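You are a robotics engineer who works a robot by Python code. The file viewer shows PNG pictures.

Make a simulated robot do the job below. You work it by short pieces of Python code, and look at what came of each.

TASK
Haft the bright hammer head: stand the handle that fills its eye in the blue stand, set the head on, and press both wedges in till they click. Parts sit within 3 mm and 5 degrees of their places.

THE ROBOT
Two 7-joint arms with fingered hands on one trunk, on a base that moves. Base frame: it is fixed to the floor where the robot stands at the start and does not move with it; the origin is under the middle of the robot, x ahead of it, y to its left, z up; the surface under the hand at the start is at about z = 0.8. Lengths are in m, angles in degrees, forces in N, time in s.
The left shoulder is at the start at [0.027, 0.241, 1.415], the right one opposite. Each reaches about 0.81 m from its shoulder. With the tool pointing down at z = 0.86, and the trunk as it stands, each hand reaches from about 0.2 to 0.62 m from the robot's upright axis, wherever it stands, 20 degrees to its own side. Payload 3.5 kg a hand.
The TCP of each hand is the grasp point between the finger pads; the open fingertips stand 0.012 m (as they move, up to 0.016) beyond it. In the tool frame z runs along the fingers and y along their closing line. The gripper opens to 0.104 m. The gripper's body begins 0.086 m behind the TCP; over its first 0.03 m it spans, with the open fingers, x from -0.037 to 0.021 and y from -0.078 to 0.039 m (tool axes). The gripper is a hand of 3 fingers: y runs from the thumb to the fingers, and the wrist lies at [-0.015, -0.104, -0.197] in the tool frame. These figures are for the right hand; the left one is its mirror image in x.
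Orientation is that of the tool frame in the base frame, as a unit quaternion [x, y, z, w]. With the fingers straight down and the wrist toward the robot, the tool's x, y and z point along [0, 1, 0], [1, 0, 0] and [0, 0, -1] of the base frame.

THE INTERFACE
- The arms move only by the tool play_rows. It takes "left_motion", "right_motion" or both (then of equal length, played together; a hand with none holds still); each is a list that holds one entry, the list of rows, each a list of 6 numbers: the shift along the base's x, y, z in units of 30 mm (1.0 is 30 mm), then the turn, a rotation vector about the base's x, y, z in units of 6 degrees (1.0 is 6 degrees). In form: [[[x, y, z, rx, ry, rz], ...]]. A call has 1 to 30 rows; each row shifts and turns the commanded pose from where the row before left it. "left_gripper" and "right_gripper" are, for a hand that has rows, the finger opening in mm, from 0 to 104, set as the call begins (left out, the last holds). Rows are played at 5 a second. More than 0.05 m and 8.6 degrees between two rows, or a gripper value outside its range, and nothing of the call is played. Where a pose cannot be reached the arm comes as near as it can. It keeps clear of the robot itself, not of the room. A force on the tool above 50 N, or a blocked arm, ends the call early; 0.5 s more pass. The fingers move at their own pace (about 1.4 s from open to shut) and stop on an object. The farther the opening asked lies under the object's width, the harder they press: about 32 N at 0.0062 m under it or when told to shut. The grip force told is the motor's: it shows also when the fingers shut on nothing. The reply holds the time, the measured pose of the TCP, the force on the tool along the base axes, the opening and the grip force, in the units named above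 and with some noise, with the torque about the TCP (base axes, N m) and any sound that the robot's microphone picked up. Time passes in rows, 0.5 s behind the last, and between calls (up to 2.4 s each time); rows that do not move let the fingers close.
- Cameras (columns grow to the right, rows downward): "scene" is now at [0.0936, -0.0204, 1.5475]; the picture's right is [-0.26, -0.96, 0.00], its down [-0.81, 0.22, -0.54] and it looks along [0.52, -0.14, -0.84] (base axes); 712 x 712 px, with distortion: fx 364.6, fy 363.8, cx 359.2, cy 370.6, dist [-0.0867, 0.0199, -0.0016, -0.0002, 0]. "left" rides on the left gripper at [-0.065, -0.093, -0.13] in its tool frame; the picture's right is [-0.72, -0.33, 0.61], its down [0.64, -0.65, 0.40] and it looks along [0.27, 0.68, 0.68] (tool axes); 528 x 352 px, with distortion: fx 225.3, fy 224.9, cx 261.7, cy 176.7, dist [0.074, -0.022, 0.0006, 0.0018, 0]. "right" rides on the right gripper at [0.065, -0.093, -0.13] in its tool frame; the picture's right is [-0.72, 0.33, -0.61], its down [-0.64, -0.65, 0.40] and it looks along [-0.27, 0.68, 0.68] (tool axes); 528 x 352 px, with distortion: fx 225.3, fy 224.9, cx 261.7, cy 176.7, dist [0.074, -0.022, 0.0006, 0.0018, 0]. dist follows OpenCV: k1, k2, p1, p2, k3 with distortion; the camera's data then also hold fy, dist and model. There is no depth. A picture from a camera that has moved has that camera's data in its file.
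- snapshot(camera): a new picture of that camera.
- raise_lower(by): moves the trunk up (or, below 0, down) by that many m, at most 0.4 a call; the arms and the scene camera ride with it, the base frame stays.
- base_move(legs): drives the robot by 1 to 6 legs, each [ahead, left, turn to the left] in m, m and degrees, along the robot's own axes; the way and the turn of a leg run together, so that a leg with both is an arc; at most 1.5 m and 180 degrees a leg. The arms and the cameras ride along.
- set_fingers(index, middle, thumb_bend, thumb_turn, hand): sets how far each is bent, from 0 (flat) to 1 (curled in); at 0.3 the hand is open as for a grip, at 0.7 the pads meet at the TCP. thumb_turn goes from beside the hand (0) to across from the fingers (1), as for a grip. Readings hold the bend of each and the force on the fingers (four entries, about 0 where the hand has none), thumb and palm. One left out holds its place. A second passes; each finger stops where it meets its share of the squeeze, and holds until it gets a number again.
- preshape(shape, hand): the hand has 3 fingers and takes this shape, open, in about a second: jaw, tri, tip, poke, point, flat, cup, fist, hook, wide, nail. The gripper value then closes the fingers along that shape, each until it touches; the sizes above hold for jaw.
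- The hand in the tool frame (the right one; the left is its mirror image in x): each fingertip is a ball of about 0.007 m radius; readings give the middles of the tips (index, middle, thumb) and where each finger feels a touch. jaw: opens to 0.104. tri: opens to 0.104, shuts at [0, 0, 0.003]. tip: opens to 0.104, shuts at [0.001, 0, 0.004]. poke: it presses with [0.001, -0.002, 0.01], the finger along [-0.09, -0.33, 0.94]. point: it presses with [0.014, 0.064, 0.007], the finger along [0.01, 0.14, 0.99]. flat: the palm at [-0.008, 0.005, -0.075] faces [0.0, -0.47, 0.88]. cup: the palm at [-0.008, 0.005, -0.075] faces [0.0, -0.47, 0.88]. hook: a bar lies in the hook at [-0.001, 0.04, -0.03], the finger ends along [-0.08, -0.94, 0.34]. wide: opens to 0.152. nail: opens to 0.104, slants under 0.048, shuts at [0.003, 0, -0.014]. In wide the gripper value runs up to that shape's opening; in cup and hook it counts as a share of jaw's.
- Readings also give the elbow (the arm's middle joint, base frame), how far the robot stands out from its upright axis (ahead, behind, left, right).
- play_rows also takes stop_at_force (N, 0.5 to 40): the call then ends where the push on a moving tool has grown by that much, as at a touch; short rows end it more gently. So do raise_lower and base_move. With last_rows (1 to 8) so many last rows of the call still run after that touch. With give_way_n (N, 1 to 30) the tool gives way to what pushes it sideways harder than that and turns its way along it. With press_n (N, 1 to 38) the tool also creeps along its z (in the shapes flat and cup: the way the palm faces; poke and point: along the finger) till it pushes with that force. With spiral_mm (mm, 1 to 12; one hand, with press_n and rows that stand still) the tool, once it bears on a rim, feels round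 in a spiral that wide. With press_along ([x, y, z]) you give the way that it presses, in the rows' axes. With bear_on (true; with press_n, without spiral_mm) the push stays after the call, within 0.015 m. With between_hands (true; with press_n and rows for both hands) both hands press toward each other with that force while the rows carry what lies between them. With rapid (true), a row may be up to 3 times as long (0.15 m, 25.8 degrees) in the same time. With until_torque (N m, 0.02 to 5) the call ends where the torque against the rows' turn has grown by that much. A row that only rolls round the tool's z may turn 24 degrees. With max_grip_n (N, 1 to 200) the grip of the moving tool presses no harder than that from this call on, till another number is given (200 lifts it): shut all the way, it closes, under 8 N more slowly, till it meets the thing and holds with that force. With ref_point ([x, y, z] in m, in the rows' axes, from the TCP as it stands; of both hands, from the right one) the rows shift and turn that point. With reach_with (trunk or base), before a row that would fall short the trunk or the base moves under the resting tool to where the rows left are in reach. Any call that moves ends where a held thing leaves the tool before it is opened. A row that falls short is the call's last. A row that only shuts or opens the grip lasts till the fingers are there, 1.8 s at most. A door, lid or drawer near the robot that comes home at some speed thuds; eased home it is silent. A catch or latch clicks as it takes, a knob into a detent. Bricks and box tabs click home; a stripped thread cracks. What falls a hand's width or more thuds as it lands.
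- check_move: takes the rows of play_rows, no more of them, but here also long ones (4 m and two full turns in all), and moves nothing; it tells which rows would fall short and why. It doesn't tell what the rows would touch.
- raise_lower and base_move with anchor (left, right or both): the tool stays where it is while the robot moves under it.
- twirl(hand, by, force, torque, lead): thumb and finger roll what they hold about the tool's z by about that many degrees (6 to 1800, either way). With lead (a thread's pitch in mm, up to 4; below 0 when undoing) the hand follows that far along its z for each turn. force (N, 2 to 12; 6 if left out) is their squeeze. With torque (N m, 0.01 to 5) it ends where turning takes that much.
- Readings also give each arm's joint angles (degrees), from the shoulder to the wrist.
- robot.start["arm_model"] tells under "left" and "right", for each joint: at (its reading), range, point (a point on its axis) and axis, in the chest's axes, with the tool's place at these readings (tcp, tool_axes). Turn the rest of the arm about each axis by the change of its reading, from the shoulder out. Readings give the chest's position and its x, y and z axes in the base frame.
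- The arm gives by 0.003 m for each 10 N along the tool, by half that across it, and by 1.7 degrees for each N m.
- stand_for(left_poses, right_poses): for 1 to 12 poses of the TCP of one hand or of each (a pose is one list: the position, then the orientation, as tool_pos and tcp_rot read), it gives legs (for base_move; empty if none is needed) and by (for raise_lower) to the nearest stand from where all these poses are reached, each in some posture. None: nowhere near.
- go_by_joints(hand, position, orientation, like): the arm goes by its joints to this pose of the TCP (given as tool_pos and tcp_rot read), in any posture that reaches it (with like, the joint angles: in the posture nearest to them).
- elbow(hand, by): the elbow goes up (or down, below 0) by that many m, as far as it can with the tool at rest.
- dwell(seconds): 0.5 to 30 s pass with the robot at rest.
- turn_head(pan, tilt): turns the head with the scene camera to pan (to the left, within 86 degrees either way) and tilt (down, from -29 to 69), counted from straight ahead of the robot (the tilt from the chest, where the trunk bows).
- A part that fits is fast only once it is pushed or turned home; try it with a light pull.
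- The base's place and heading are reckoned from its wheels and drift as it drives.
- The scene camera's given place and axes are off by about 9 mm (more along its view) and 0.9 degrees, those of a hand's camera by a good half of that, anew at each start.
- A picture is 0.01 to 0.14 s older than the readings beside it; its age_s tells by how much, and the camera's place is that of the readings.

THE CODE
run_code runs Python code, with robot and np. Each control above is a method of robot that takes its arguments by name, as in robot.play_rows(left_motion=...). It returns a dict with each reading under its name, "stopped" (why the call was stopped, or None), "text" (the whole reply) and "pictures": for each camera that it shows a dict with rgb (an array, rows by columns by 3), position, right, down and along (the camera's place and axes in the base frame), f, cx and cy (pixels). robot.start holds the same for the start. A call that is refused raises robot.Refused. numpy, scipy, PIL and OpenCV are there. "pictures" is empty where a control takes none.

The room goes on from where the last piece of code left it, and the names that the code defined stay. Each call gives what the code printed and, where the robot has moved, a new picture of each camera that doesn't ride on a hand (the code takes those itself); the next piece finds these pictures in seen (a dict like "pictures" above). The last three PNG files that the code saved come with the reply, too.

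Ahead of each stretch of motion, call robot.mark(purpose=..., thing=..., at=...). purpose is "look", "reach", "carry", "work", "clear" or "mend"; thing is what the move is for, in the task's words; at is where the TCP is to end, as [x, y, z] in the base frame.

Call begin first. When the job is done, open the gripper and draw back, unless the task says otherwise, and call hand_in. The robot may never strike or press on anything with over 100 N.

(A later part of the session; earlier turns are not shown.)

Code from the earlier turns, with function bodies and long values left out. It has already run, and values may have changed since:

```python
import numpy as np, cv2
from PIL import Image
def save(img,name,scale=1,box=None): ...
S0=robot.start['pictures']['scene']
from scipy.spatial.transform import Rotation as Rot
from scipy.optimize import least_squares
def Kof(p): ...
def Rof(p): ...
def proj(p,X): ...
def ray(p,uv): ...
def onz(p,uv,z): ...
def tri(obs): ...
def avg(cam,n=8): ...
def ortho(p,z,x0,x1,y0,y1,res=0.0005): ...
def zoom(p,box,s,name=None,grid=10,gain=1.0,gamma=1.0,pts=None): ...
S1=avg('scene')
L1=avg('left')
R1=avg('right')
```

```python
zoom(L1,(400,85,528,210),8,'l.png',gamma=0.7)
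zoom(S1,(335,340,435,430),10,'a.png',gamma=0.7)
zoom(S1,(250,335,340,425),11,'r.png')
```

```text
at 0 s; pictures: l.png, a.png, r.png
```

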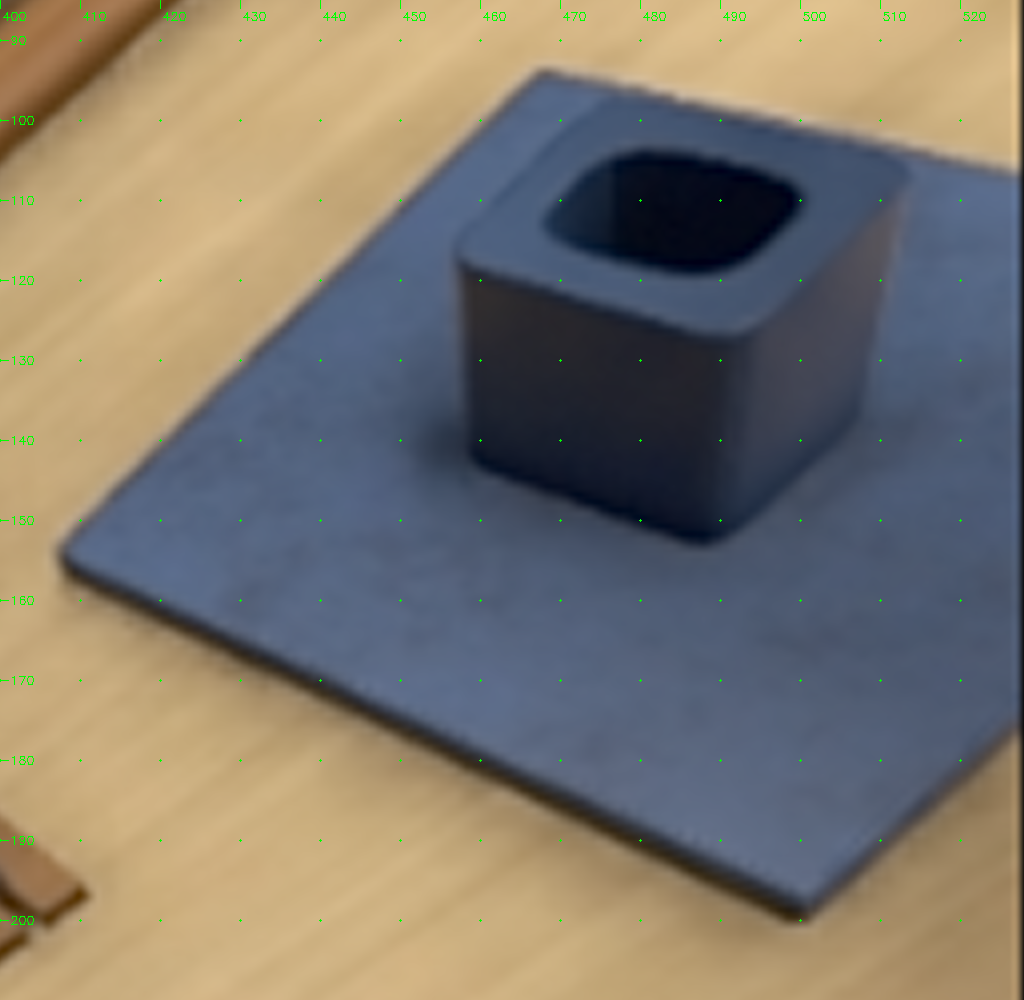

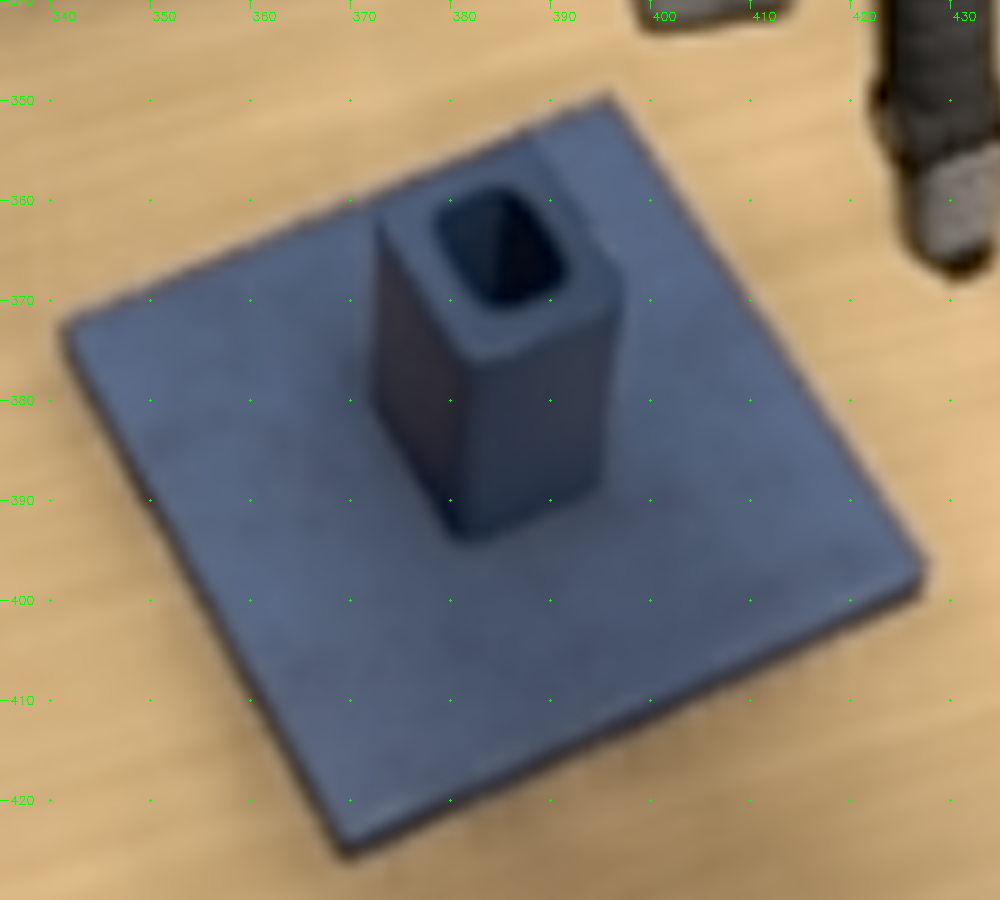

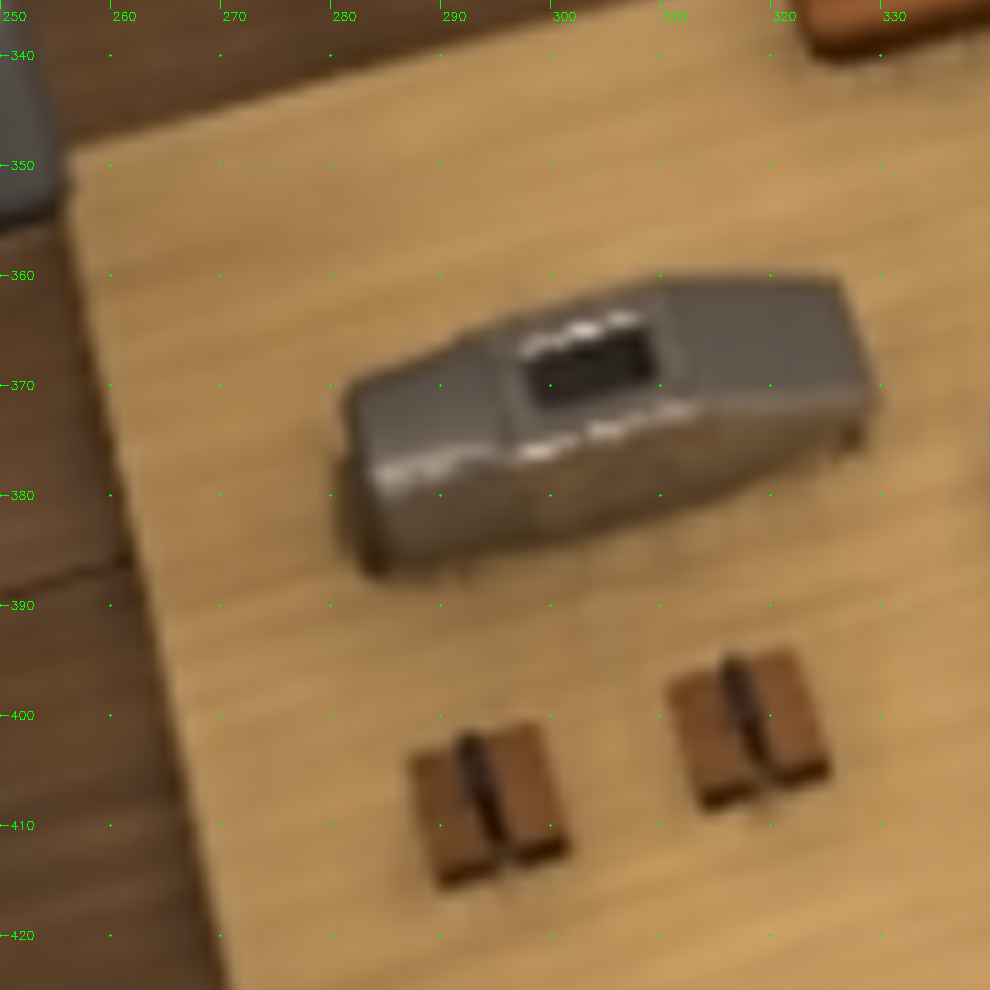

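```python
np.set_printoptions(precision=4,suppress=True)
P={ # name: L1, R1, S1
'plateFL':((407.2,153.6),(147.6,168.2),(340.6,372.6)),
'plateFR':((467.5,93.4),(218.6,205.8),(395.9,349.2)),
'plateNL':((500.6,198.0),(90.4,249.9),(369.4,424.4)),
'hole':((484.1,111.5),(187.0,207.9),(385.2,364.9)),
'eye':((361.7,169.4),(115.6,123.2),(303.7,368.6)),
'peenF':((380.4,150.2),(150.4,144.6),(326.0,360.1)),
'peenN':((392.8,159.3),(139.0,155.2),(329.8,371.3)),
'h1FL':((364.0,212.5),(42.4,128.2),(286.8,403.6)),
'h1FR':((374.5,204.0),(62.4,141.0),(298.9,400.5)),
'h2FL':((386.6,195.2),(81.2,152.4),(310.4,397.4)),
'h2FR':((398.3,185.6),(99.0,164.0),(322.2,393.9)),
}
for k,(a,b,c) in P.items():
    X,r=tri([(L1,a),(R1,b)]); print(k,X,r,'scene res',proj(S1,X)[0]-c)
def orthog(p,z,cx,cy,hx,hy,res=0.0001,gamma=1):
    im=ortho(p,z,cx-hx,cx+hx,cy-hy,cy+hy,res)
    im=(255*(im/255.)**gamma).astype(np.uint8).copy()
    for x in np.arange(np.ceil((cx-hx)*100)/100,cx+hx,0.01):
        r=int(round((cx+hx-x)/res)); cv2.putText(im,'%d'%round(x*1000),(2,r+4),0,0.4,(0,255,0),1)
        for y in np.arange(np.ceil((cy-hy)*100)/100,cy+hy,0.01):
            c=int(round((cy+hy-y)/res)); cv2.circle(im,(c,r),1,(0,255,0),-1)
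    for y in np.arange(np.ceil((cy-hy)*100)/100,cy+hy,0.01):
        c=int(round((cy+hy-y)/res)); cv2.putText(im,'%d'%round(y*1000),(c-12,12),0,0.4,(0,255,0),1)
    return im
Xe,_=tri([(L1,P['eye'][0]),(R1,P['eye'][1])])
save(np.hstack([orthog(p,Xe[2],Xe[0],Xe[1],0.03,0.03) for p in (L1,R1)]),'a.png')
save(np.hstack([orthog(p,0.82,0.70,-0.32,0.03,0.03) for p in (L1,R1)]),'l.png')
save(np.hstack([orthog(p,0.82,0.595,-0.335,0.03,0.03) for p in (L1,R1)]),'r.png')
```

```text
plateFL [ 0.5641 -0.0812  0.811 ] [array([-0.4, -0.5]), array([-0.5,  0.5])] scene res [-8.9477  0.8626]
plateFR [ 0.5963 -0.2326  0.8053] [array([-0.5, -0.6]), array([-0.5,  0.5])] scene res [-8.3112  1.6623]
plateNL [ 0.4147 -0.11    0.8052] [array([-0.5, -0.3]), array([-0.4,  0.5])] scene res [-9.5835  2.3314]
hole [ 0.5042 -0.1708  0.8921] [array([-0.9, -0.8]), array([-0.8,  0.9])] scene res [-9.1859  1.669 ]
eye [0.5849 0.0035 0.8322] [array([-0.2, -0.3]), array([-0.4,  0.3])] scene res [-9.6752  0.8209]
peenF [ 0.6065 -0.0537  0.8136] [array([-0.3, -0.3]), array([-0.4,  0.3])] scene res [-9.2574  1.2098]
peenN [ 0.5723 -0.0554  0.8135] [array([-0.7, -0.8]), array([-0.9,  0.8])] scene res [-9.4709  1.2009]
h1FL [0.5173 0.06   0.8041] [array([-0.5, -0.6]), array([-1. ,  0.7])] scene res [-10.0817   1.5731]
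h1FR [0.5207 0.0327 0.8003] [array([-0.4, -0.5]), array([-0.7,  0.5])] scene res [-10.45     1.4611]
h2FL [0.5209 0.0035 0.8032] [array([-0.6, -0.7]), array([-1. ,  0.8])] scene res [-9.7951  1.017 ]
h2FR [ 0.5231 -0.0253  0.8023] [array([-0.4, -0.4]), array([-0.5,  0.4])] scene res [-9.6269  1.0729]
at 0 s; pictures: a.png, l.png, r.png
```

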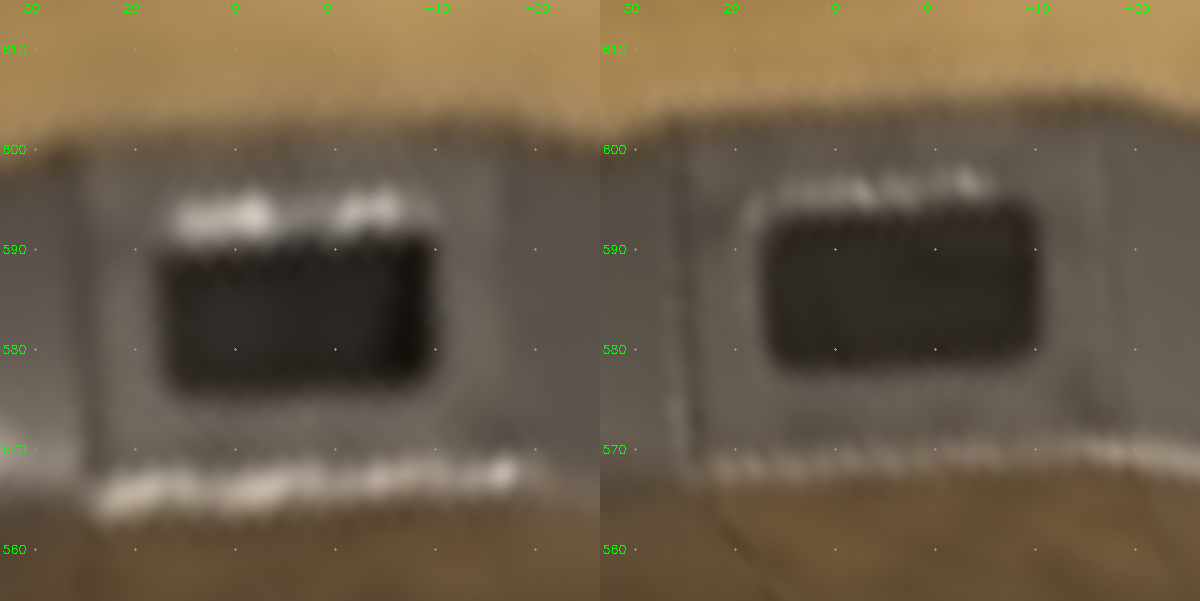

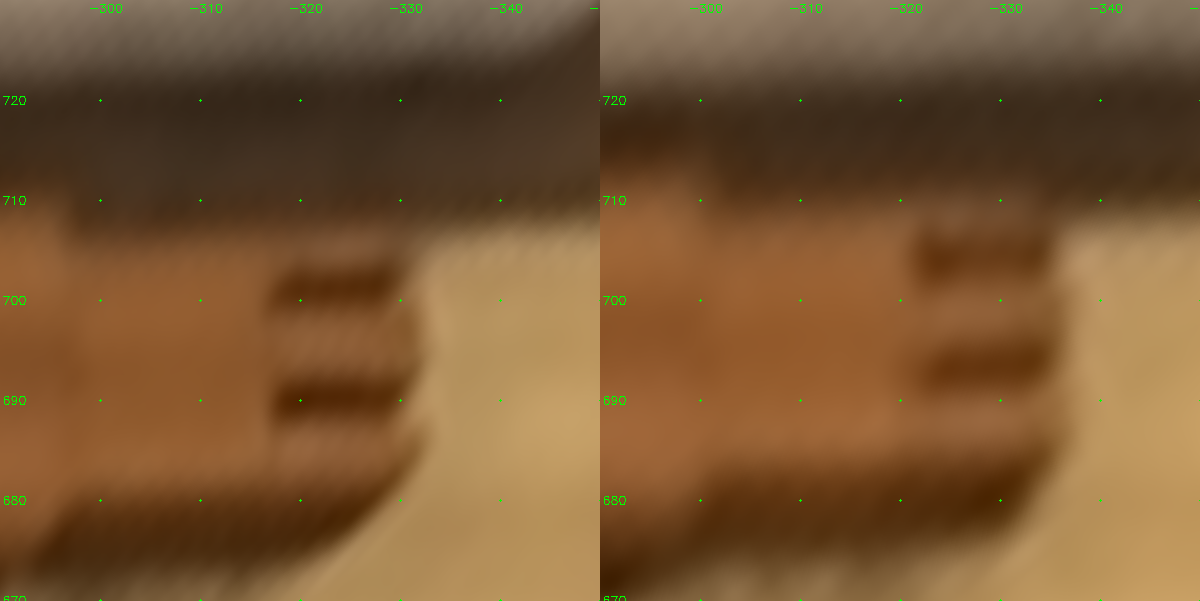

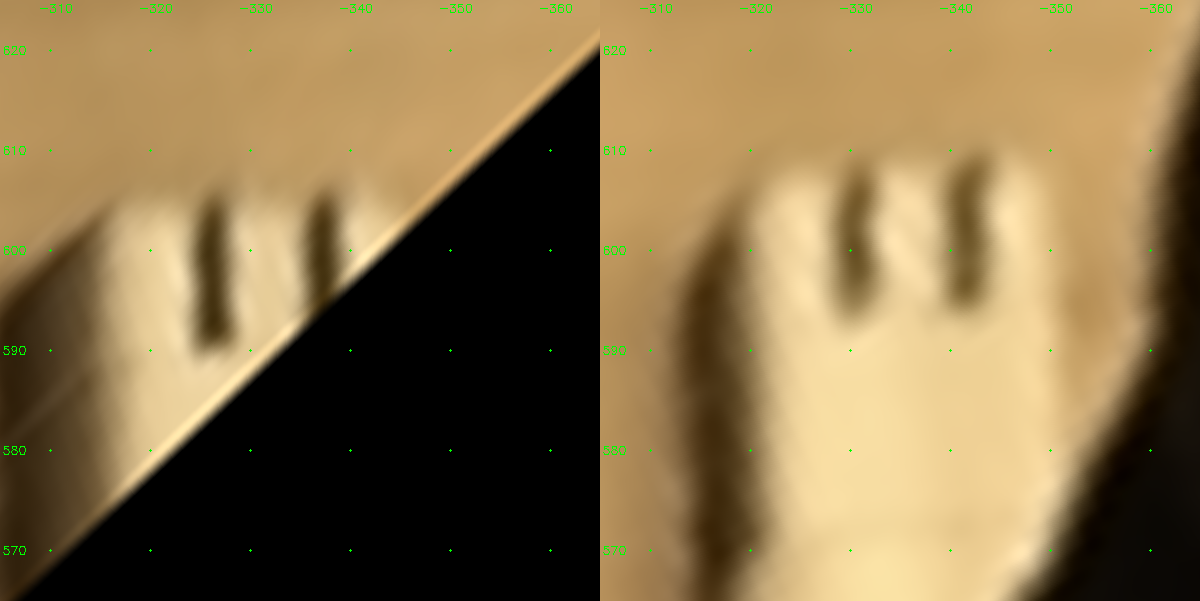

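```python
def Rdown(yaw):  # tool y along (cos,sin)
    a=np.radians(yaw); y=np.array([np.cos(a),np.sin(a),0]); z=np.array([0,0,-1.]); return np.c_[np.cross(y,z),y,z]
def Ryz(y,z):
    z=np.array(z,float); z/=np.linalg.norm(z); y=np.array(y,float); y-=z*(y@z); y/=np.linalg.norm(y); return np.c_[np.cross(y,z),y,z]
def pose(p,R): return list(map(float,p))+list(map(float,Rot.from_matrix(R).as_quat()))
psi=np.radians(11.3); u=np.array([np.cos(psi),np.sin(psi),0]); v=np.array([-np.sin(psi),np.cos(psi),0])
H=np.array([0.504,-0.171,0])
def at(z): return H+[0,0,z]
Lbrown=[pose([0.693,-0.19,0.812],Rdown(2)),pose(at(1.05),Ryz(u,-v)),pose(at(0.946),Ryz(u,-v))]
Lhead=[pose([0.585,0.003,0.815],Rdown(2)),pose(at(1.12),Rdown(-79))]
Lw=[pose([0.505,0.046,0.815],Rdown(-88)),pose([0.507,-0.01,0.815],Rdown(-88)),pose(at(1.10),Rdown(11))]
Rred=[pose([0.47,-0.485,0.812],Rdown(-88)),pose(at(1.05),Ryz(u,v)),pose(at(0.946),Ryz(u,v))]
for n,kw in dict(brown=dict(left_poses=Lbrown),head=dict(left_poses=Lhead),w=dict(left_poses=Lw),all=dict(left_poses=Lbrown+Lhead+Lw),red=dict(right_poses=Rred),redall=dict(left_poses=Lhead+Lw,right_poses=Rred)).items():
    r=robot.stand_for(**kw); print(n,r['text'])
print(onz(S1,[(190,567),(515,465),(710,388),(294,512)],0.8))
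```

```text
brown legs: [[0.15, -0.3, 0.0]]
by: -0.2
head legs: [[0.075, -0.075, 0.0]]
by: -0.2
w legs: [[0.075, -0.075, 0.0]]
by: -0.2
all legs: [[0.15, -0.3, 0.0]]
by: -0.2
red legs: []
by: -0.3
redall legs: [[0.075, -0.075, 0.0]]
by: -0.2
[[ 0.2214  0.2724  0.8   ]
 [ 0.2411 -0.4055  0.8   ]
 [ 0.2723 -0.9946  0.8   ]
 [ 0.273   0.064   0.8   ]]
at 0 s; pictures: scene
```

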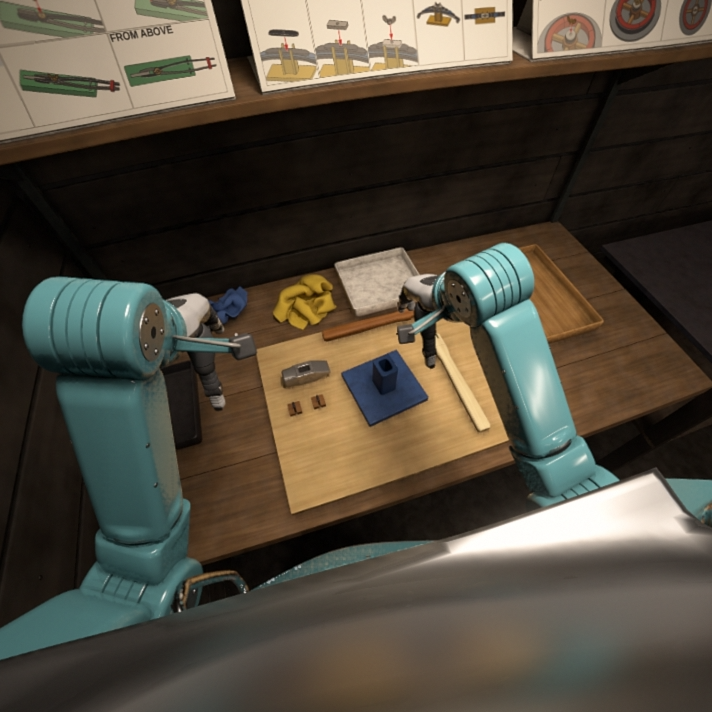

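```python
def show(r,keys=None):
    print(r['text'])
robot.mark(purpose='reach',thing='handle that fills the eye',at=[0.396,-0.10,1.168])
r=robot.base_move(legs=[[0,-0.2,0]]); show(r)
S2=avg('scene');L2=avg('left');R2=avg('right')
save(L2['rgb'],'l.png',2); save(R2['rgb'],'r.png',2)
```

```text
time_s: 1.9
left_tool_pos: [0.3971, -0.0906, 1.1674]
left_tcp_rot: [0.707, 0.707, 0.0, 0.0]
left_contact_force: [-0.5, -0.7, -0.2]
left_ft_torque: [-0.01, 0.03, 0.01]
left_finger_gap: 0.1037
left_grasp_force: 0.1
left_shape: jaw
left_bend: [0.3, 0.3, 0.3, 0.97]
left_finger forces: [0.0, 0.1, 0.0, 0.0, 0.1, 0.1]
left_fingertips: [[-0.0061, 0.0587, 0.0033], [0.0112, 0.0594, 0.0039], [0.0004, -0.0593, 0.0025]]
left_joint angles: [20.0, -5.4, -25.4, 130.0, -13.7, -115.0, 17.1]
left_elbow: [0.1476, 0.0097, 1.1394]
right_tool_pos: [0.431, -0.3852, 1.0888]
right_tcp_rot: [0.707, 0.707, 0.001, 0.0]
right_contact_force: [0.6, -0.1, 0.6]
right_ft_torque: [0.01, 0.02, -0.02]
right_finger_gap: 0.1037
right_grasp_force: 0.0
right_shape: jaw
right_bend: [0.3, 0.3, 0.3, 0.97]
right_finger forces: [0.0, 0.1, 0.0, 0.0, 0.1, 0.0]
right_fingertips: [[0.0064, 0.0581, 0.0026], [-0.011, 0.0589, 0.0043], [0.0003, -0.0587, 0.0017]]
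right_joint angles: [11.0, 7.0, -10.9, 123.3, 1.2, -95.3, 13.0]
right_elbow: [0.1053, -0.46, 1.1231]
trunk travel left (down, up): [-0.509, 0.245]
robot x, y, heading: [-0.0003, -0.192, -0.1]
stands out: [0.506, 0.24, 0.297, 0.328]
chest position: [0.0062, -0.1916, 1.4158]
chest axes: [[0.9998, 0.0, -0.0203], [0.0, 1.0, 0.001], [0.0203, -0.001, 0.9998]]
head pan, tilt: [-15.4, 57.0]
at 2 s; pictures: scene, l.png, r.png
```

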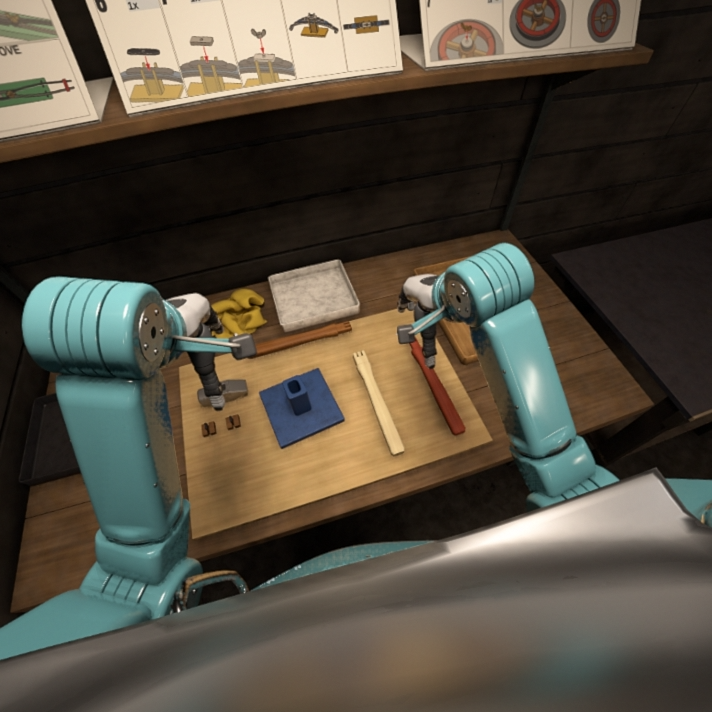

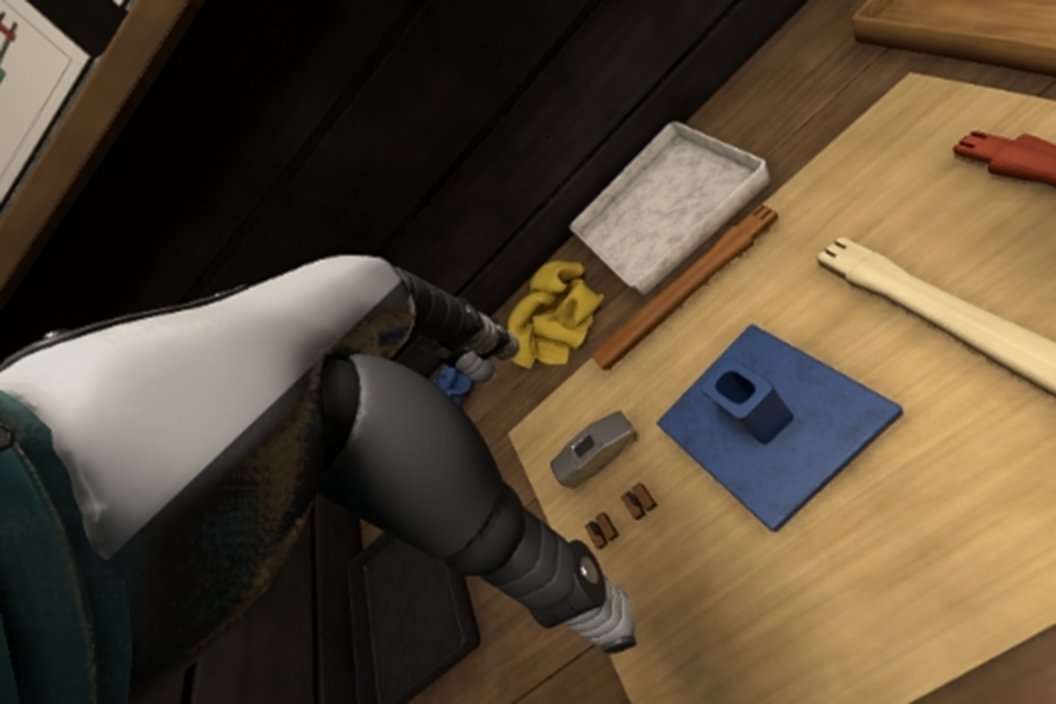

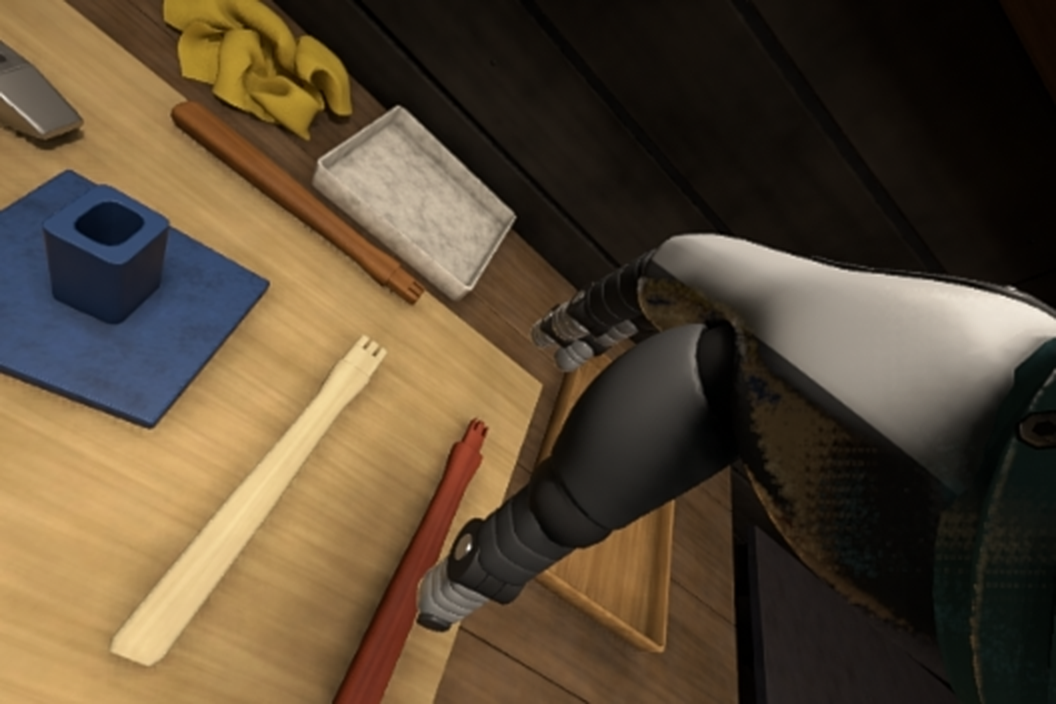

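```python
Xr=onz(R2,[(239,213),(186,173),(207,145)],0.818); print(Xr)
for p,n in ((R2,'r.png'),(L2,'l.png')):
    save(np.hstack([orthog(p,0.818,Xr[0,0]-0.015,Xr[0,1],0.045,0.027,0.00012),orthog(p,0.818,Xr[1,0]-0.015,Xr[1,1],0.045,0.027,0.00012),np.rot90(orthog(p,0.818,Xr[2,0],Xr[2,1]+0.015,0.027,0.045,0.00012))]),n)
save(ortho(R2,0.8,0.25,0.8,-0.6,0.05,0.0005),'a.png')
```

```text
[[ 0.6052 -0.4684  0.818 ]
 [ 0.6013 -0.3283  0.818 ]
 [ 0.6956 -0.3226  0.818 ]]
Traceback (most recent call last):
  File "code10", line 4, in <module>
    save(np.hstack([orthog(p,0.818,Xr[0,0]-0.015,Xr[0,1],0.045,0.027,0.00012),orthog(p,0.818,Xr[1,0]-0.015,Xr[1,1],0.045,0.027,0.00012),np.rot90(orthog(p,0.818,Xr[2,0],Xr[2,1]+0.015,0.027,0.045,0.00012))]),n)
         ~~~~~~~~~^^^^^^^^^^^^^^^^^^^^^^^^^^^^^^^^^^^^^^^^^^^^^^^^^^^^^^^^^^^^^^^^^^^^^^^^^^^^^^^^^^^^^^^^^^^^^^^^^^^^^^^^^^^^^^^^^^^^^^^^^^^^^^^^^^^^^^^^^^^^^^^^^^^^^^^^^^^^^^^^^^^^^^^^^^^^^^^^^^^^^^^^^^^
ValueError: all the input array dimensions except for the concatenation axis must match exactly, but along dimension 0, the array at index 0 has size 751 and the array at index 2 has size 750
at 2 s; pictures: none, as the robot has not moved
```

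```python
def hs(ims):
    h=min(i.shape[0] for i in ims); return np.hstack([i[:h] for i in ims])
for p,n in ((R2,'r.png'),(L2,'l.png')):
    save(hs([orthog(p,0.818,Xr[0,0]-0.015,Xr[0,1],0.045,0.027,0.00012),orthog(p,0.818,Xr[1,0]-0.015,Xr[1,1],0.045,0.027,0.00012),np.rot90(orthog(p,0.818,Xr[2,0],Xr[2,1]+0.015,0.027,0.045,0.00012))]),n)
save(ortho(R2,0.8,0.25,0.8,-0.6,0.05,0.0005),'a.png')
```

```text
at 2 s; pictures: r.png, l.png, a.png
```

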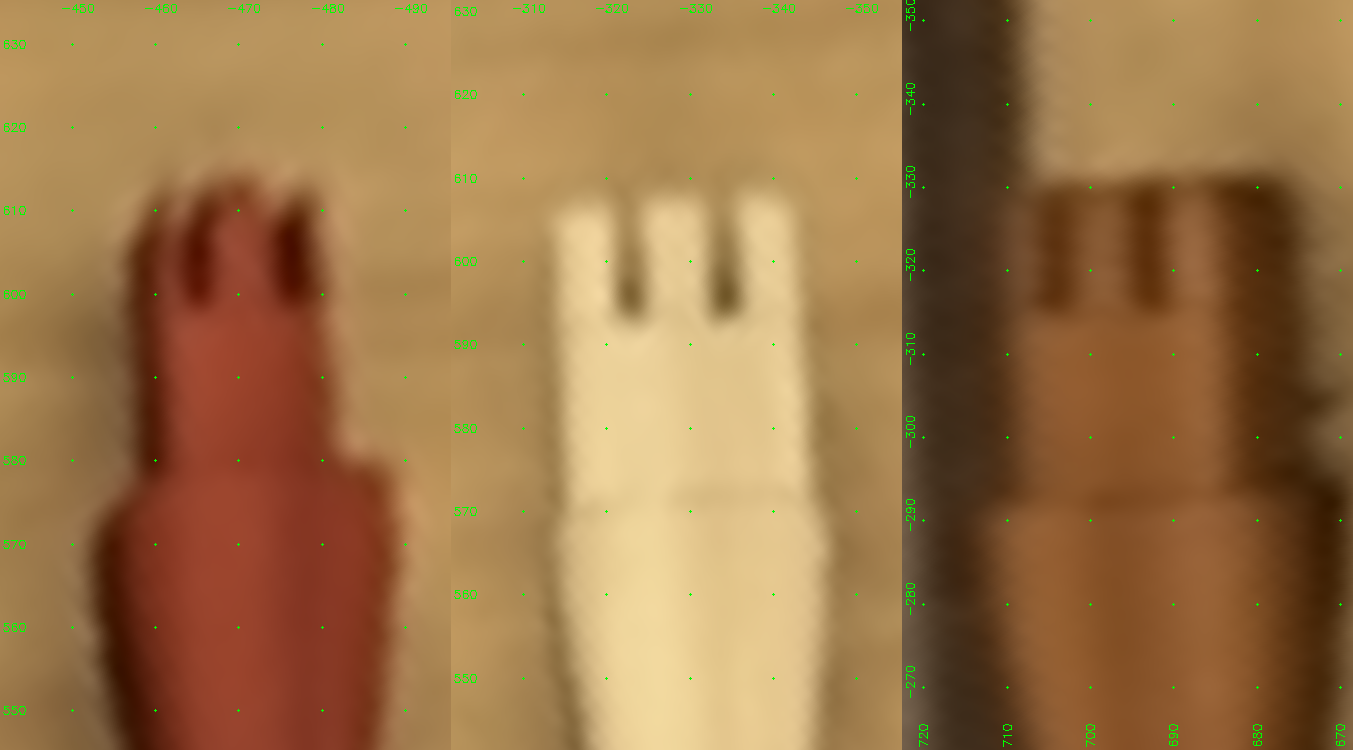

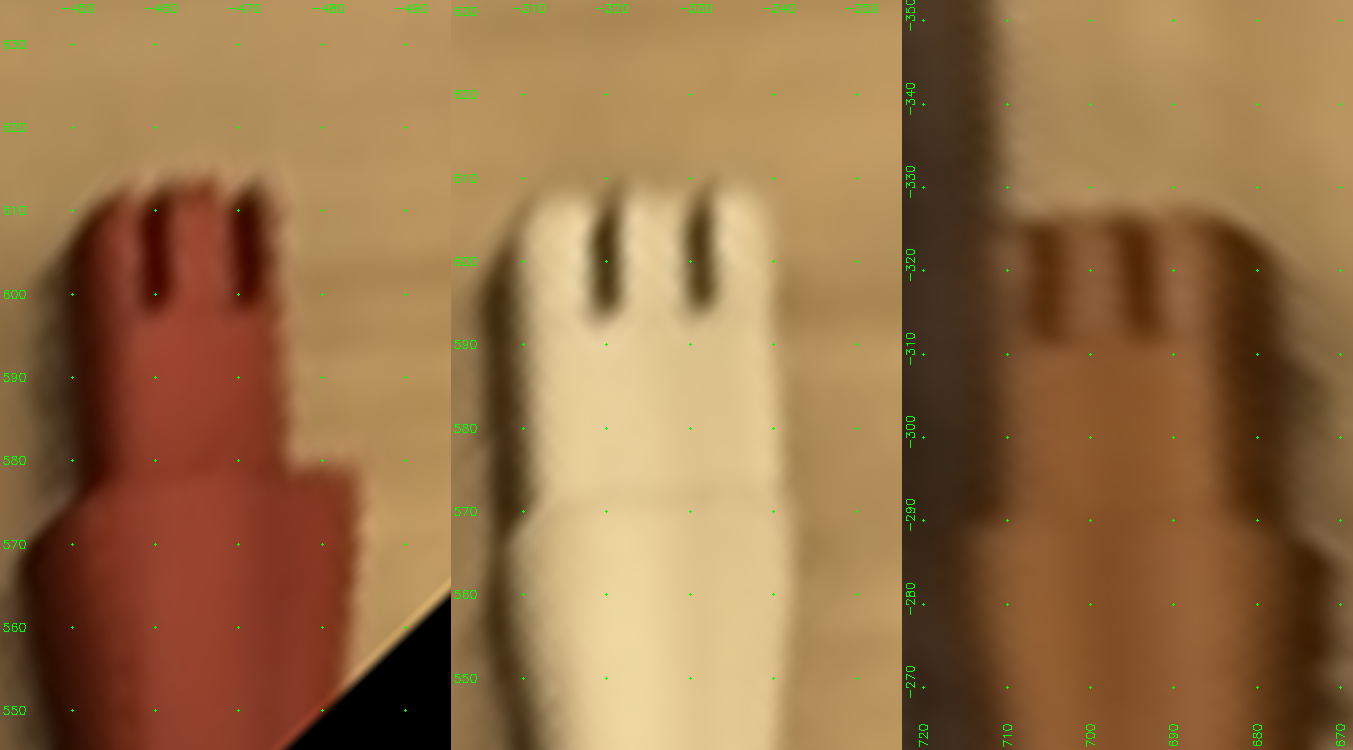

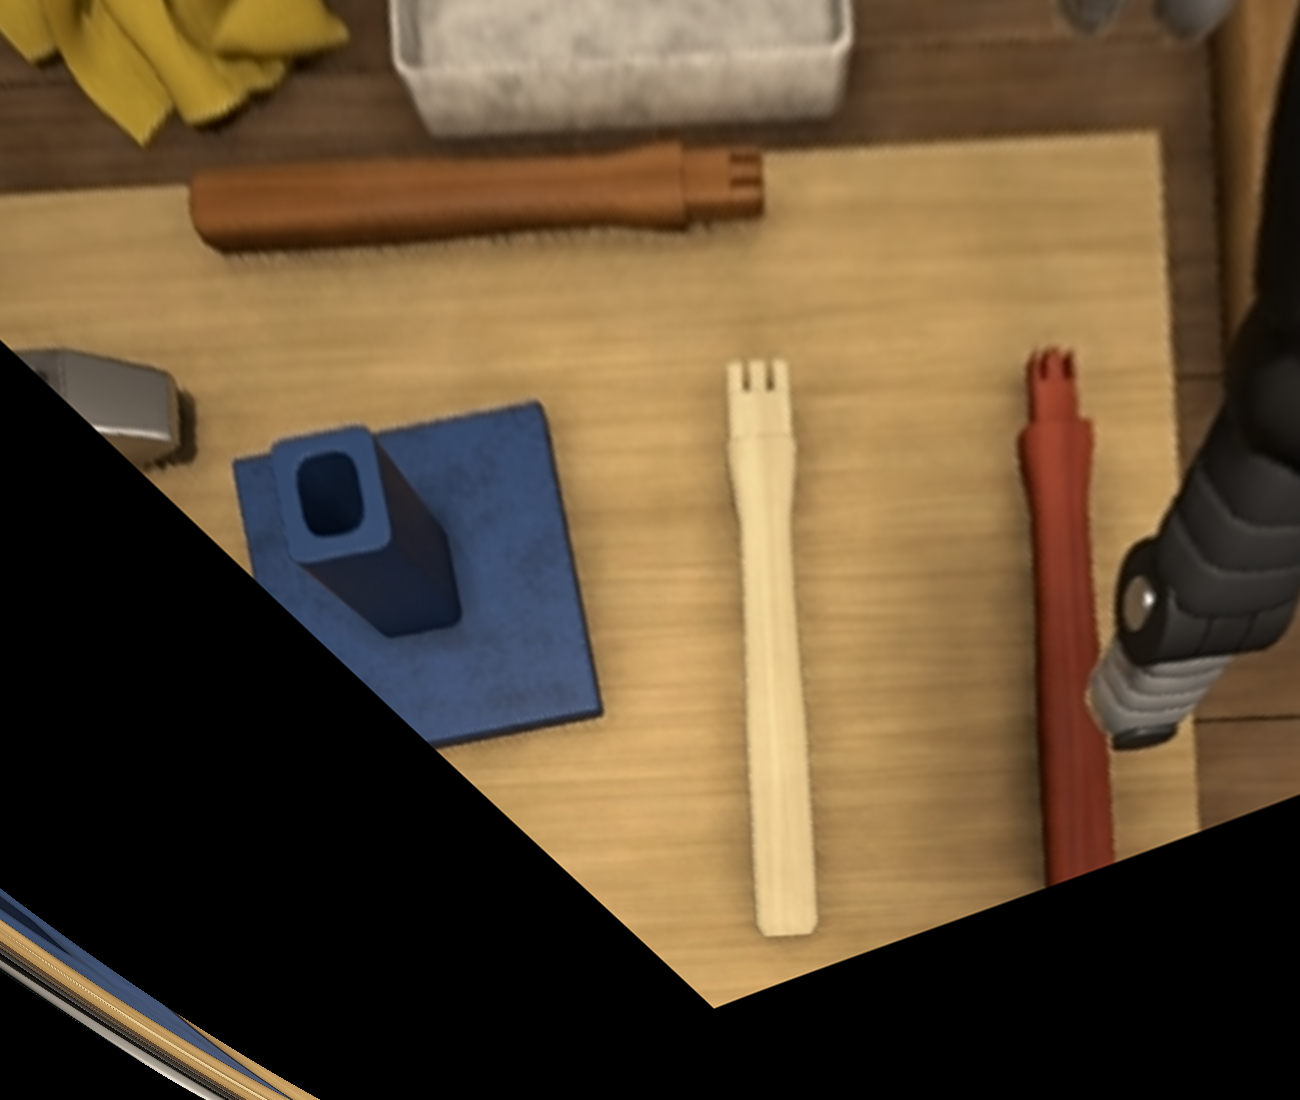

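```python
AM=robot.start['arm_model']
def fk(side,q,full=False):
    m=AM[side]; Rm=np.eye(3); t=np.zeros(3); pts=[]
    for i in range(7):
        a=np.array(m['axis'][i]); a=a/np.linalg.norm(a); p=np.array(m['point'][i])
        pts.append(Rm@p+t)
        Ri=Rot.from_rotvec(a*np.radians(q[i]-m['at'][i])).as_matrix()
        t=t+Rm@(p-Ri@p); Rm=Rm@Ri
    T=np.array(m['tool_axes']).T
    out=(Rm@np.array(m['tcp'])+t,Rm@T)
    return out+(np.array(pts),) if full else out
def ik(side,p,R,chest,q0,wq=0.002):
    cp,cR=chest; pl=cR.T@(np.array(p)-cp); Rl=cR.T@R
    rg=np.array(AM[side]['range']); q0=np.clip(q0,rg[:,0]+.1,rg[:,1]-.1); mid=rg.mean(1); half=(rg[:,1]-rg[:,0])/2
    def f(q):
        a,b=fk(side,q)
        return np.r_[(a-pl)*1000,Rot.from_matrix(b@Rl.T).as_rotvec()*200,wq*(q-q0),0.5*((q-mid)/half)**8]
    s=least_squares(f,q0,bounds=(rg[:,0],rg[:,1]),max_nfev=60)
    e=f(s.x); el=cR@fk(side,s.x,True)[2][3]+cp
    return s.x,np.linalg.norm(e[:3]),np.linalg.norm(e[3:6])/200*57.3,el
def chest_at(x,y,yaw,dz):
    Rz=Rot.from_euler('z',yaw,degrees=True).as_matrix()
    return np.array([x,y,1.4155+dz])+Rz@[0.007,0,0],Rz@Rot.from_euler('y',1.16,degrees=True).as_matrix()
q0=np.array(AM['left']['at'])
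tests={'hpick':([0.693,-0.19,0.812],Rdown(2)),'hhigh':(at(1.06),Ryz(u,-v)),'hlow':(at(0.946),Ryz(u,-v)),
'headpick':([0.585,0.003,0.815],Rdown(2)),'headhigh':(at(1.125),Rdown(-79)),'headlow':(at(1.06),Rdown(-79)),
'wpick':([0.505,0.046,0.815],Rdown(-88)),'wplace':(at(1.10),Rdown(11))}
for b in [(0.05,-0.3,0),(0.03,-0.25,-15),(0.0,-0.2,-25)]:
    print(b)
    for k,(p,R) in tests.items():
        for dz in ((-0.25,-0.15) if 'pick' in k else (-0.15,0.0)):
            q,e1,e2,el=ik('left',p,R,chest_at(*b,dz),q0)
            print('  ',k,dz,np.round(q),'err %.1f %.1f'%(e1,e2),np.round(el,2))
```

```text
(0.05, -0.3, 0)
   hpick -0.25 [ 52.  -2. -27.  52.   4. -65.  27.] err 0.0 0.0 [ 0.33 -0.08  0.99]
   hpick -0.15 [ 61.  -7. -53.  11.  24. -34.  34.] err 0.7 0.1 [ 0.34 -0.12  1.13]
   hhigh -0.15 [  1.  -2.  13. 114.  73. -59.  27.] err 0.0 0.0 [ 0.1  -0.06  0.96]
   hhigh 0.0 [  1.  -4.  16.  83.  92. -58. -10.] err 0.0 0.0 [ 0.1  -0.07  1.11]
   hlow -0.15 [ -1.  -4.  15.  92.  87. -57.  -1.] err 0.0 0.0 [ 0.09 -0.07  0.96]
   hlow 0.0 [ 15.  -3.  28.  39.  98. -68. -43.] err 0.0 0.0 [ 0.17 -0.06  1.13]
   headpick -0.25 [ 25.  14.  -0.  94.  12. -81.   3.] err 0.0 0.0 [0.22 0.01 0.91]
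   headpick -0.15 [ 20.  13.  -3.  80.  12. -62.   3.] err 0.0 0.0 [0.2  0.01 1.  ]
   headhigh -0.15 [ 61.  28. -32.  98.  82. -99. -26.] err 0.0 0.0 [0.33 0.07 1.15]
   headhigh 0.0 [ 40.  25. -28.  96.  67. -90. -40.] err 0.0 0.0 [0.27 0.05 1.21]
   headlow -0.15 [ 50.  26. -29.  99.  74. -97. -31.] err 0.0 0.0 [0.3  0.06 1.1 ]
   headlow 0.0 [ 32.  19. -23.  90.  59. -89. -51.] err 0.0 0.0 [0.25 0.03 1.18]
   wpick -0.25 [ 37.  40. -18.  69.  80. -96. -84.] err 0.0 0.0 [0.24 0.13 0.99]
   wpick -0.15 [  35.   25.   -1.   51.   58.  -95. -102.] err 0.0 0.0 [0.25 0.07 1.05]
   wplace -0.15 [  34.  -23.  -10.  120.  -34. -115.    1.] err 5.9 2.0 [ 0.25 -0.18  1.05]
   wplace 0.0 [ 17.  -4. -20. 115. -17. -99.  24.] err 0.0 0.0 [ 0.19 -0.09  1.13]
(0.03, -0.25, -15)
   hpick -0.25 [ 43.   5. -13.  66.  -4. -73.  28.] err 0.0 0.0 [ 0.34 -0.07  0.96]
   hpick -0.15 [ 43.   4. -16.  46.  -6. -53.  33.] err 0.0 0.0 [ 0.33 -0.07  1.06]
   hhigh -0.15 [ -8.  -2.  20. 122.  71. -50.  30.] err 0.0 0.0 [ 0.1  -0.02  0.96]
   hhigh 0.0 [ -9.  -3.  20.  92.  98. -48. -11.] err 0.0 0.0 [ 0.09 -0.02  1.11]
   hlow -0.15 [-11.   1.  15. 101.  96. -42.  -2.] err 0.0 0.0 [ 0.09 -0.    0.96]
   hlow 0.0 [  3.  -1.  25.  54. 113. -59. -42.] err 0.0 0.0 [ 0.15 -0.03  1.11]
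   headpick -0.25 [ 14.  17.  11. 106.  10. -85.   9.] err 0.0 0.0 [0.23 0.04 0.89]
   headpick -0.15 [  8.  16.   8.  92.   9. -65.  10.] err 0.0 0.0 [0.2  0.04 0.98]
   headhigh -0.15 [ 54.  41. -26. 108.  82. -96. -15.] err 0.0 0.0 [0.36 0.1  1.14]
   headhigh 0.0 [ 29.  32. -16. 106.  64. -90. -32.] err 0.0 0.0 [0.3  0.08 1.2 ]
   headlow -0.15 [ 42.  37. -20. 109.  73. -95. -21.] err 0.0 0.0 [0.34 0.1  1.09]
   headlow 0.0 [ 22.  27. -14. 101.  58. -85. -41.] err 0.0 0.0 [0.27 0.07 1.17]
   wpick -0.25 [ 12.  46.   6.  87.  81. -95. -74.] err 0.0 0.0 [0.24 0.17 0.97]
   wpick -0.15 [ 14.  29.  16.  72.  60. -97. -92.] err 0.0 0.0 [0.24 0.1  1.02]
   wplace -0.15 [  34.  -23.   -3.  126.  -44. -115.   -0.] err 6.2 2.2 [ 0.25 -0.18  1.05]
   wplace 0.0 [  13.   -7.  -11.  120.  -26. -100.   24.] err 0.0 0.0 [ 0.19 -0.09  1.13]
(0.0, -0.2, -25)
   hpick -0.25 [ 43.   8.  -8.  64.  -7. -73.  31.] err 0.0 0.0 [ 0.34 -0.05  0.96]
   hpick -0.15 [ 43.   7. -12.  44.  -8. -54.  38.] err 0.0 0.0 [ 0.34 -0.06  1.06]
   hhigh -0.15 [-10.  -2.  22. 124.  66. -43.  34.] err 0.0 0.0 [0.1  0.02 0.96]
   hhigh 0.0 [-12.  32. -16.  94.  26.  18.  91.] err 0.0 0.0 [0.16 0.16 1.16]
   hlow -0.15 [-14.  37. -16. 102.  46.  14.  75.] err 0.0 0.0 [0.17 0.18 1.02]
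   hlow 0.0 [  1.  24. -28.  56.  18.  42.  98.] err 0.0 0.0 [0.2  0.1  1.13]
   headpick -0.25 [ 10.  18.  17. 109.   7. -86.  13.] err 0.0 0.0 [0.23 0.07 0.89]
   headpick -0.15 [  5.  16.  14.  95.   5. -67.  16.] err 0.0 0.0 [0.21 0.07 0.98]
   headhigh -0.15 [ 51.  45. -21. 109.  79. -95. -11.] err 0.0 0.0 [0.38 0.12 1.14]
   headhigh 0.0 [ 25.  33. -10. 107.  61. -90. -28.] err 0.0 0.0 [0.31 0.1  1.19]
   headlow -0.15 [ 38.  39. -13. 110.  70. -96. -18.] err 0.0 0.0 [0.35 0.1  1.09]
   headlow 0.0 [ 18.  16.   3. 102.  46. -94. -45.] err 0.0 0.0 [0.26 0.04 1.15]
   wpick -0.25 [  3.  41.  22.  92.  75. -98. -70.] err 0.0 0.0 [0.25 0.18 0.95]
   wpick -0.15 [  10.   23.   32.   78.   52. -101.  -91.] err 0.0 0.0 [0.24 0.1  1.  ]
   wplace -0.15 [  38.  -23.    4.  123.  -50. -115.    1.] err 0.1 0.0 [ 0.25 -0.18  1.06]
   wplace 0.0 [  15.   -7.   -5.  118.  -30. -100.   27.] err 0.0 0.0 [ 0.2  -0.07  1.13]
at 2 s; pictures: none, as the robot has not moved
```

```python
KEY=('time_s','left_tool_pos','left_tcp_rot','left_contact_force','left_ft_torque','left_finger_gap','left_grasp_force','left_finger forces','left_fingertips','left_joint angles','left_elbow','robot x, y, heading','chest position','stopped')
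def brief(r):
    global last
    last=r
    for l in r['text'].split('\n'):
        if not l.startswith('right_') and not l.startswith('head pan') and not l.startswith('stands') and not l.startswith('trunk travel'): print(l)
robot.mark(purpose='reach',thing='brown handle',at=[0.43,-0.273,1.0])
r=robot.base_move(legs=[[0.028,-0.049,-18]]); print(r['stopped'],r['robot x, y, heading'],r['time_s'])
if r['stopped'] is None:
    r=robot.raise_lower(by=-0.17); show(r); last=r
S3=avg('scene');L3=avg('left');R3=avg('right')
save(L3['rgb'],'l.png',2); save(R3['rgb'],'r.png',2)
```

```text
None [0.0223, -0.2403, -17.9] 3.5
time_s: 6.1
left_tool_pos: [0.434, -0.2685, 0.9806]
left_tcp_rot: [0.809, 0.588, -0.015, -0.018]
left_contact_force: [-0.2, -0.8, 0.9]
left_ft_torque: [-0.01, -0.01, 0.02]
left_finger_gap: 0.1037
left_grasp_force: 0.2
left_shape: jaw
left_bend: [0.3, 0.3, 0.3, 0.97]
left_finger forces: [0.1, 0.1, 0.0, 0.1, 0.1, 0.0]
left_fingertips: [[-0.0061, 0.0587, 0.0033], [0.0112, 0.0594, 0.0039], [0.0004, -0.0593, 0.0025]]
left_joint angles: [19.0, -8.5, -24.6, 132.3, -17.5, -115.0, 13.2]
left_elbow: [0.2203, -0.1116, 0.9609]
right_tool_pos: [0.3701, -0.5585, 0.9194]
right_tcp_rot: [0.809, 0.588, 0.001, 0.001]
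right_contact_force: [0.1, -0.4, -0.1]
right_ft_torque: [-0.01, 0.03, -0.01]
right_finger_gap: 0.1037
right_grasp_force: 0.0
right_shape: jaw
right_bend: [0.3, 0.3, 0.3, 0.97]
right_finger forces: [0.1, 0.0, 0.0, 0.0, 0.0, 0.1]
right_fingertips: [[0.0064, 0.0581, 0.0026], [-0.011, 0.0589, 0.0043], [0.0003, -0.0587, 0.0017]]
right_joint angles: [11.1, 7.0, -10.8, 129.4, 0.3, -97.2, 12.9]
right_elbow: [0.0399, -0.5352, 0.9445]
trunk travel left (down, up): [-0.339, 0.415]
robot x, y, heading: [0.0223, -0.2405, -17.9]
stands out: [0.506, 0.24, 0.3, 0.327]
chest position: [0.0532, -0.2513, 1.2464]
chest axes: [[0.947, -0.3061, -0.0977], [0.3076, 0.9515, 0.0], [0.093, -0.03, 0.9952]]
head pan, tilt: [-15.4, 57.0]
at 6 s; pictures: scene, l.png, r.png
```

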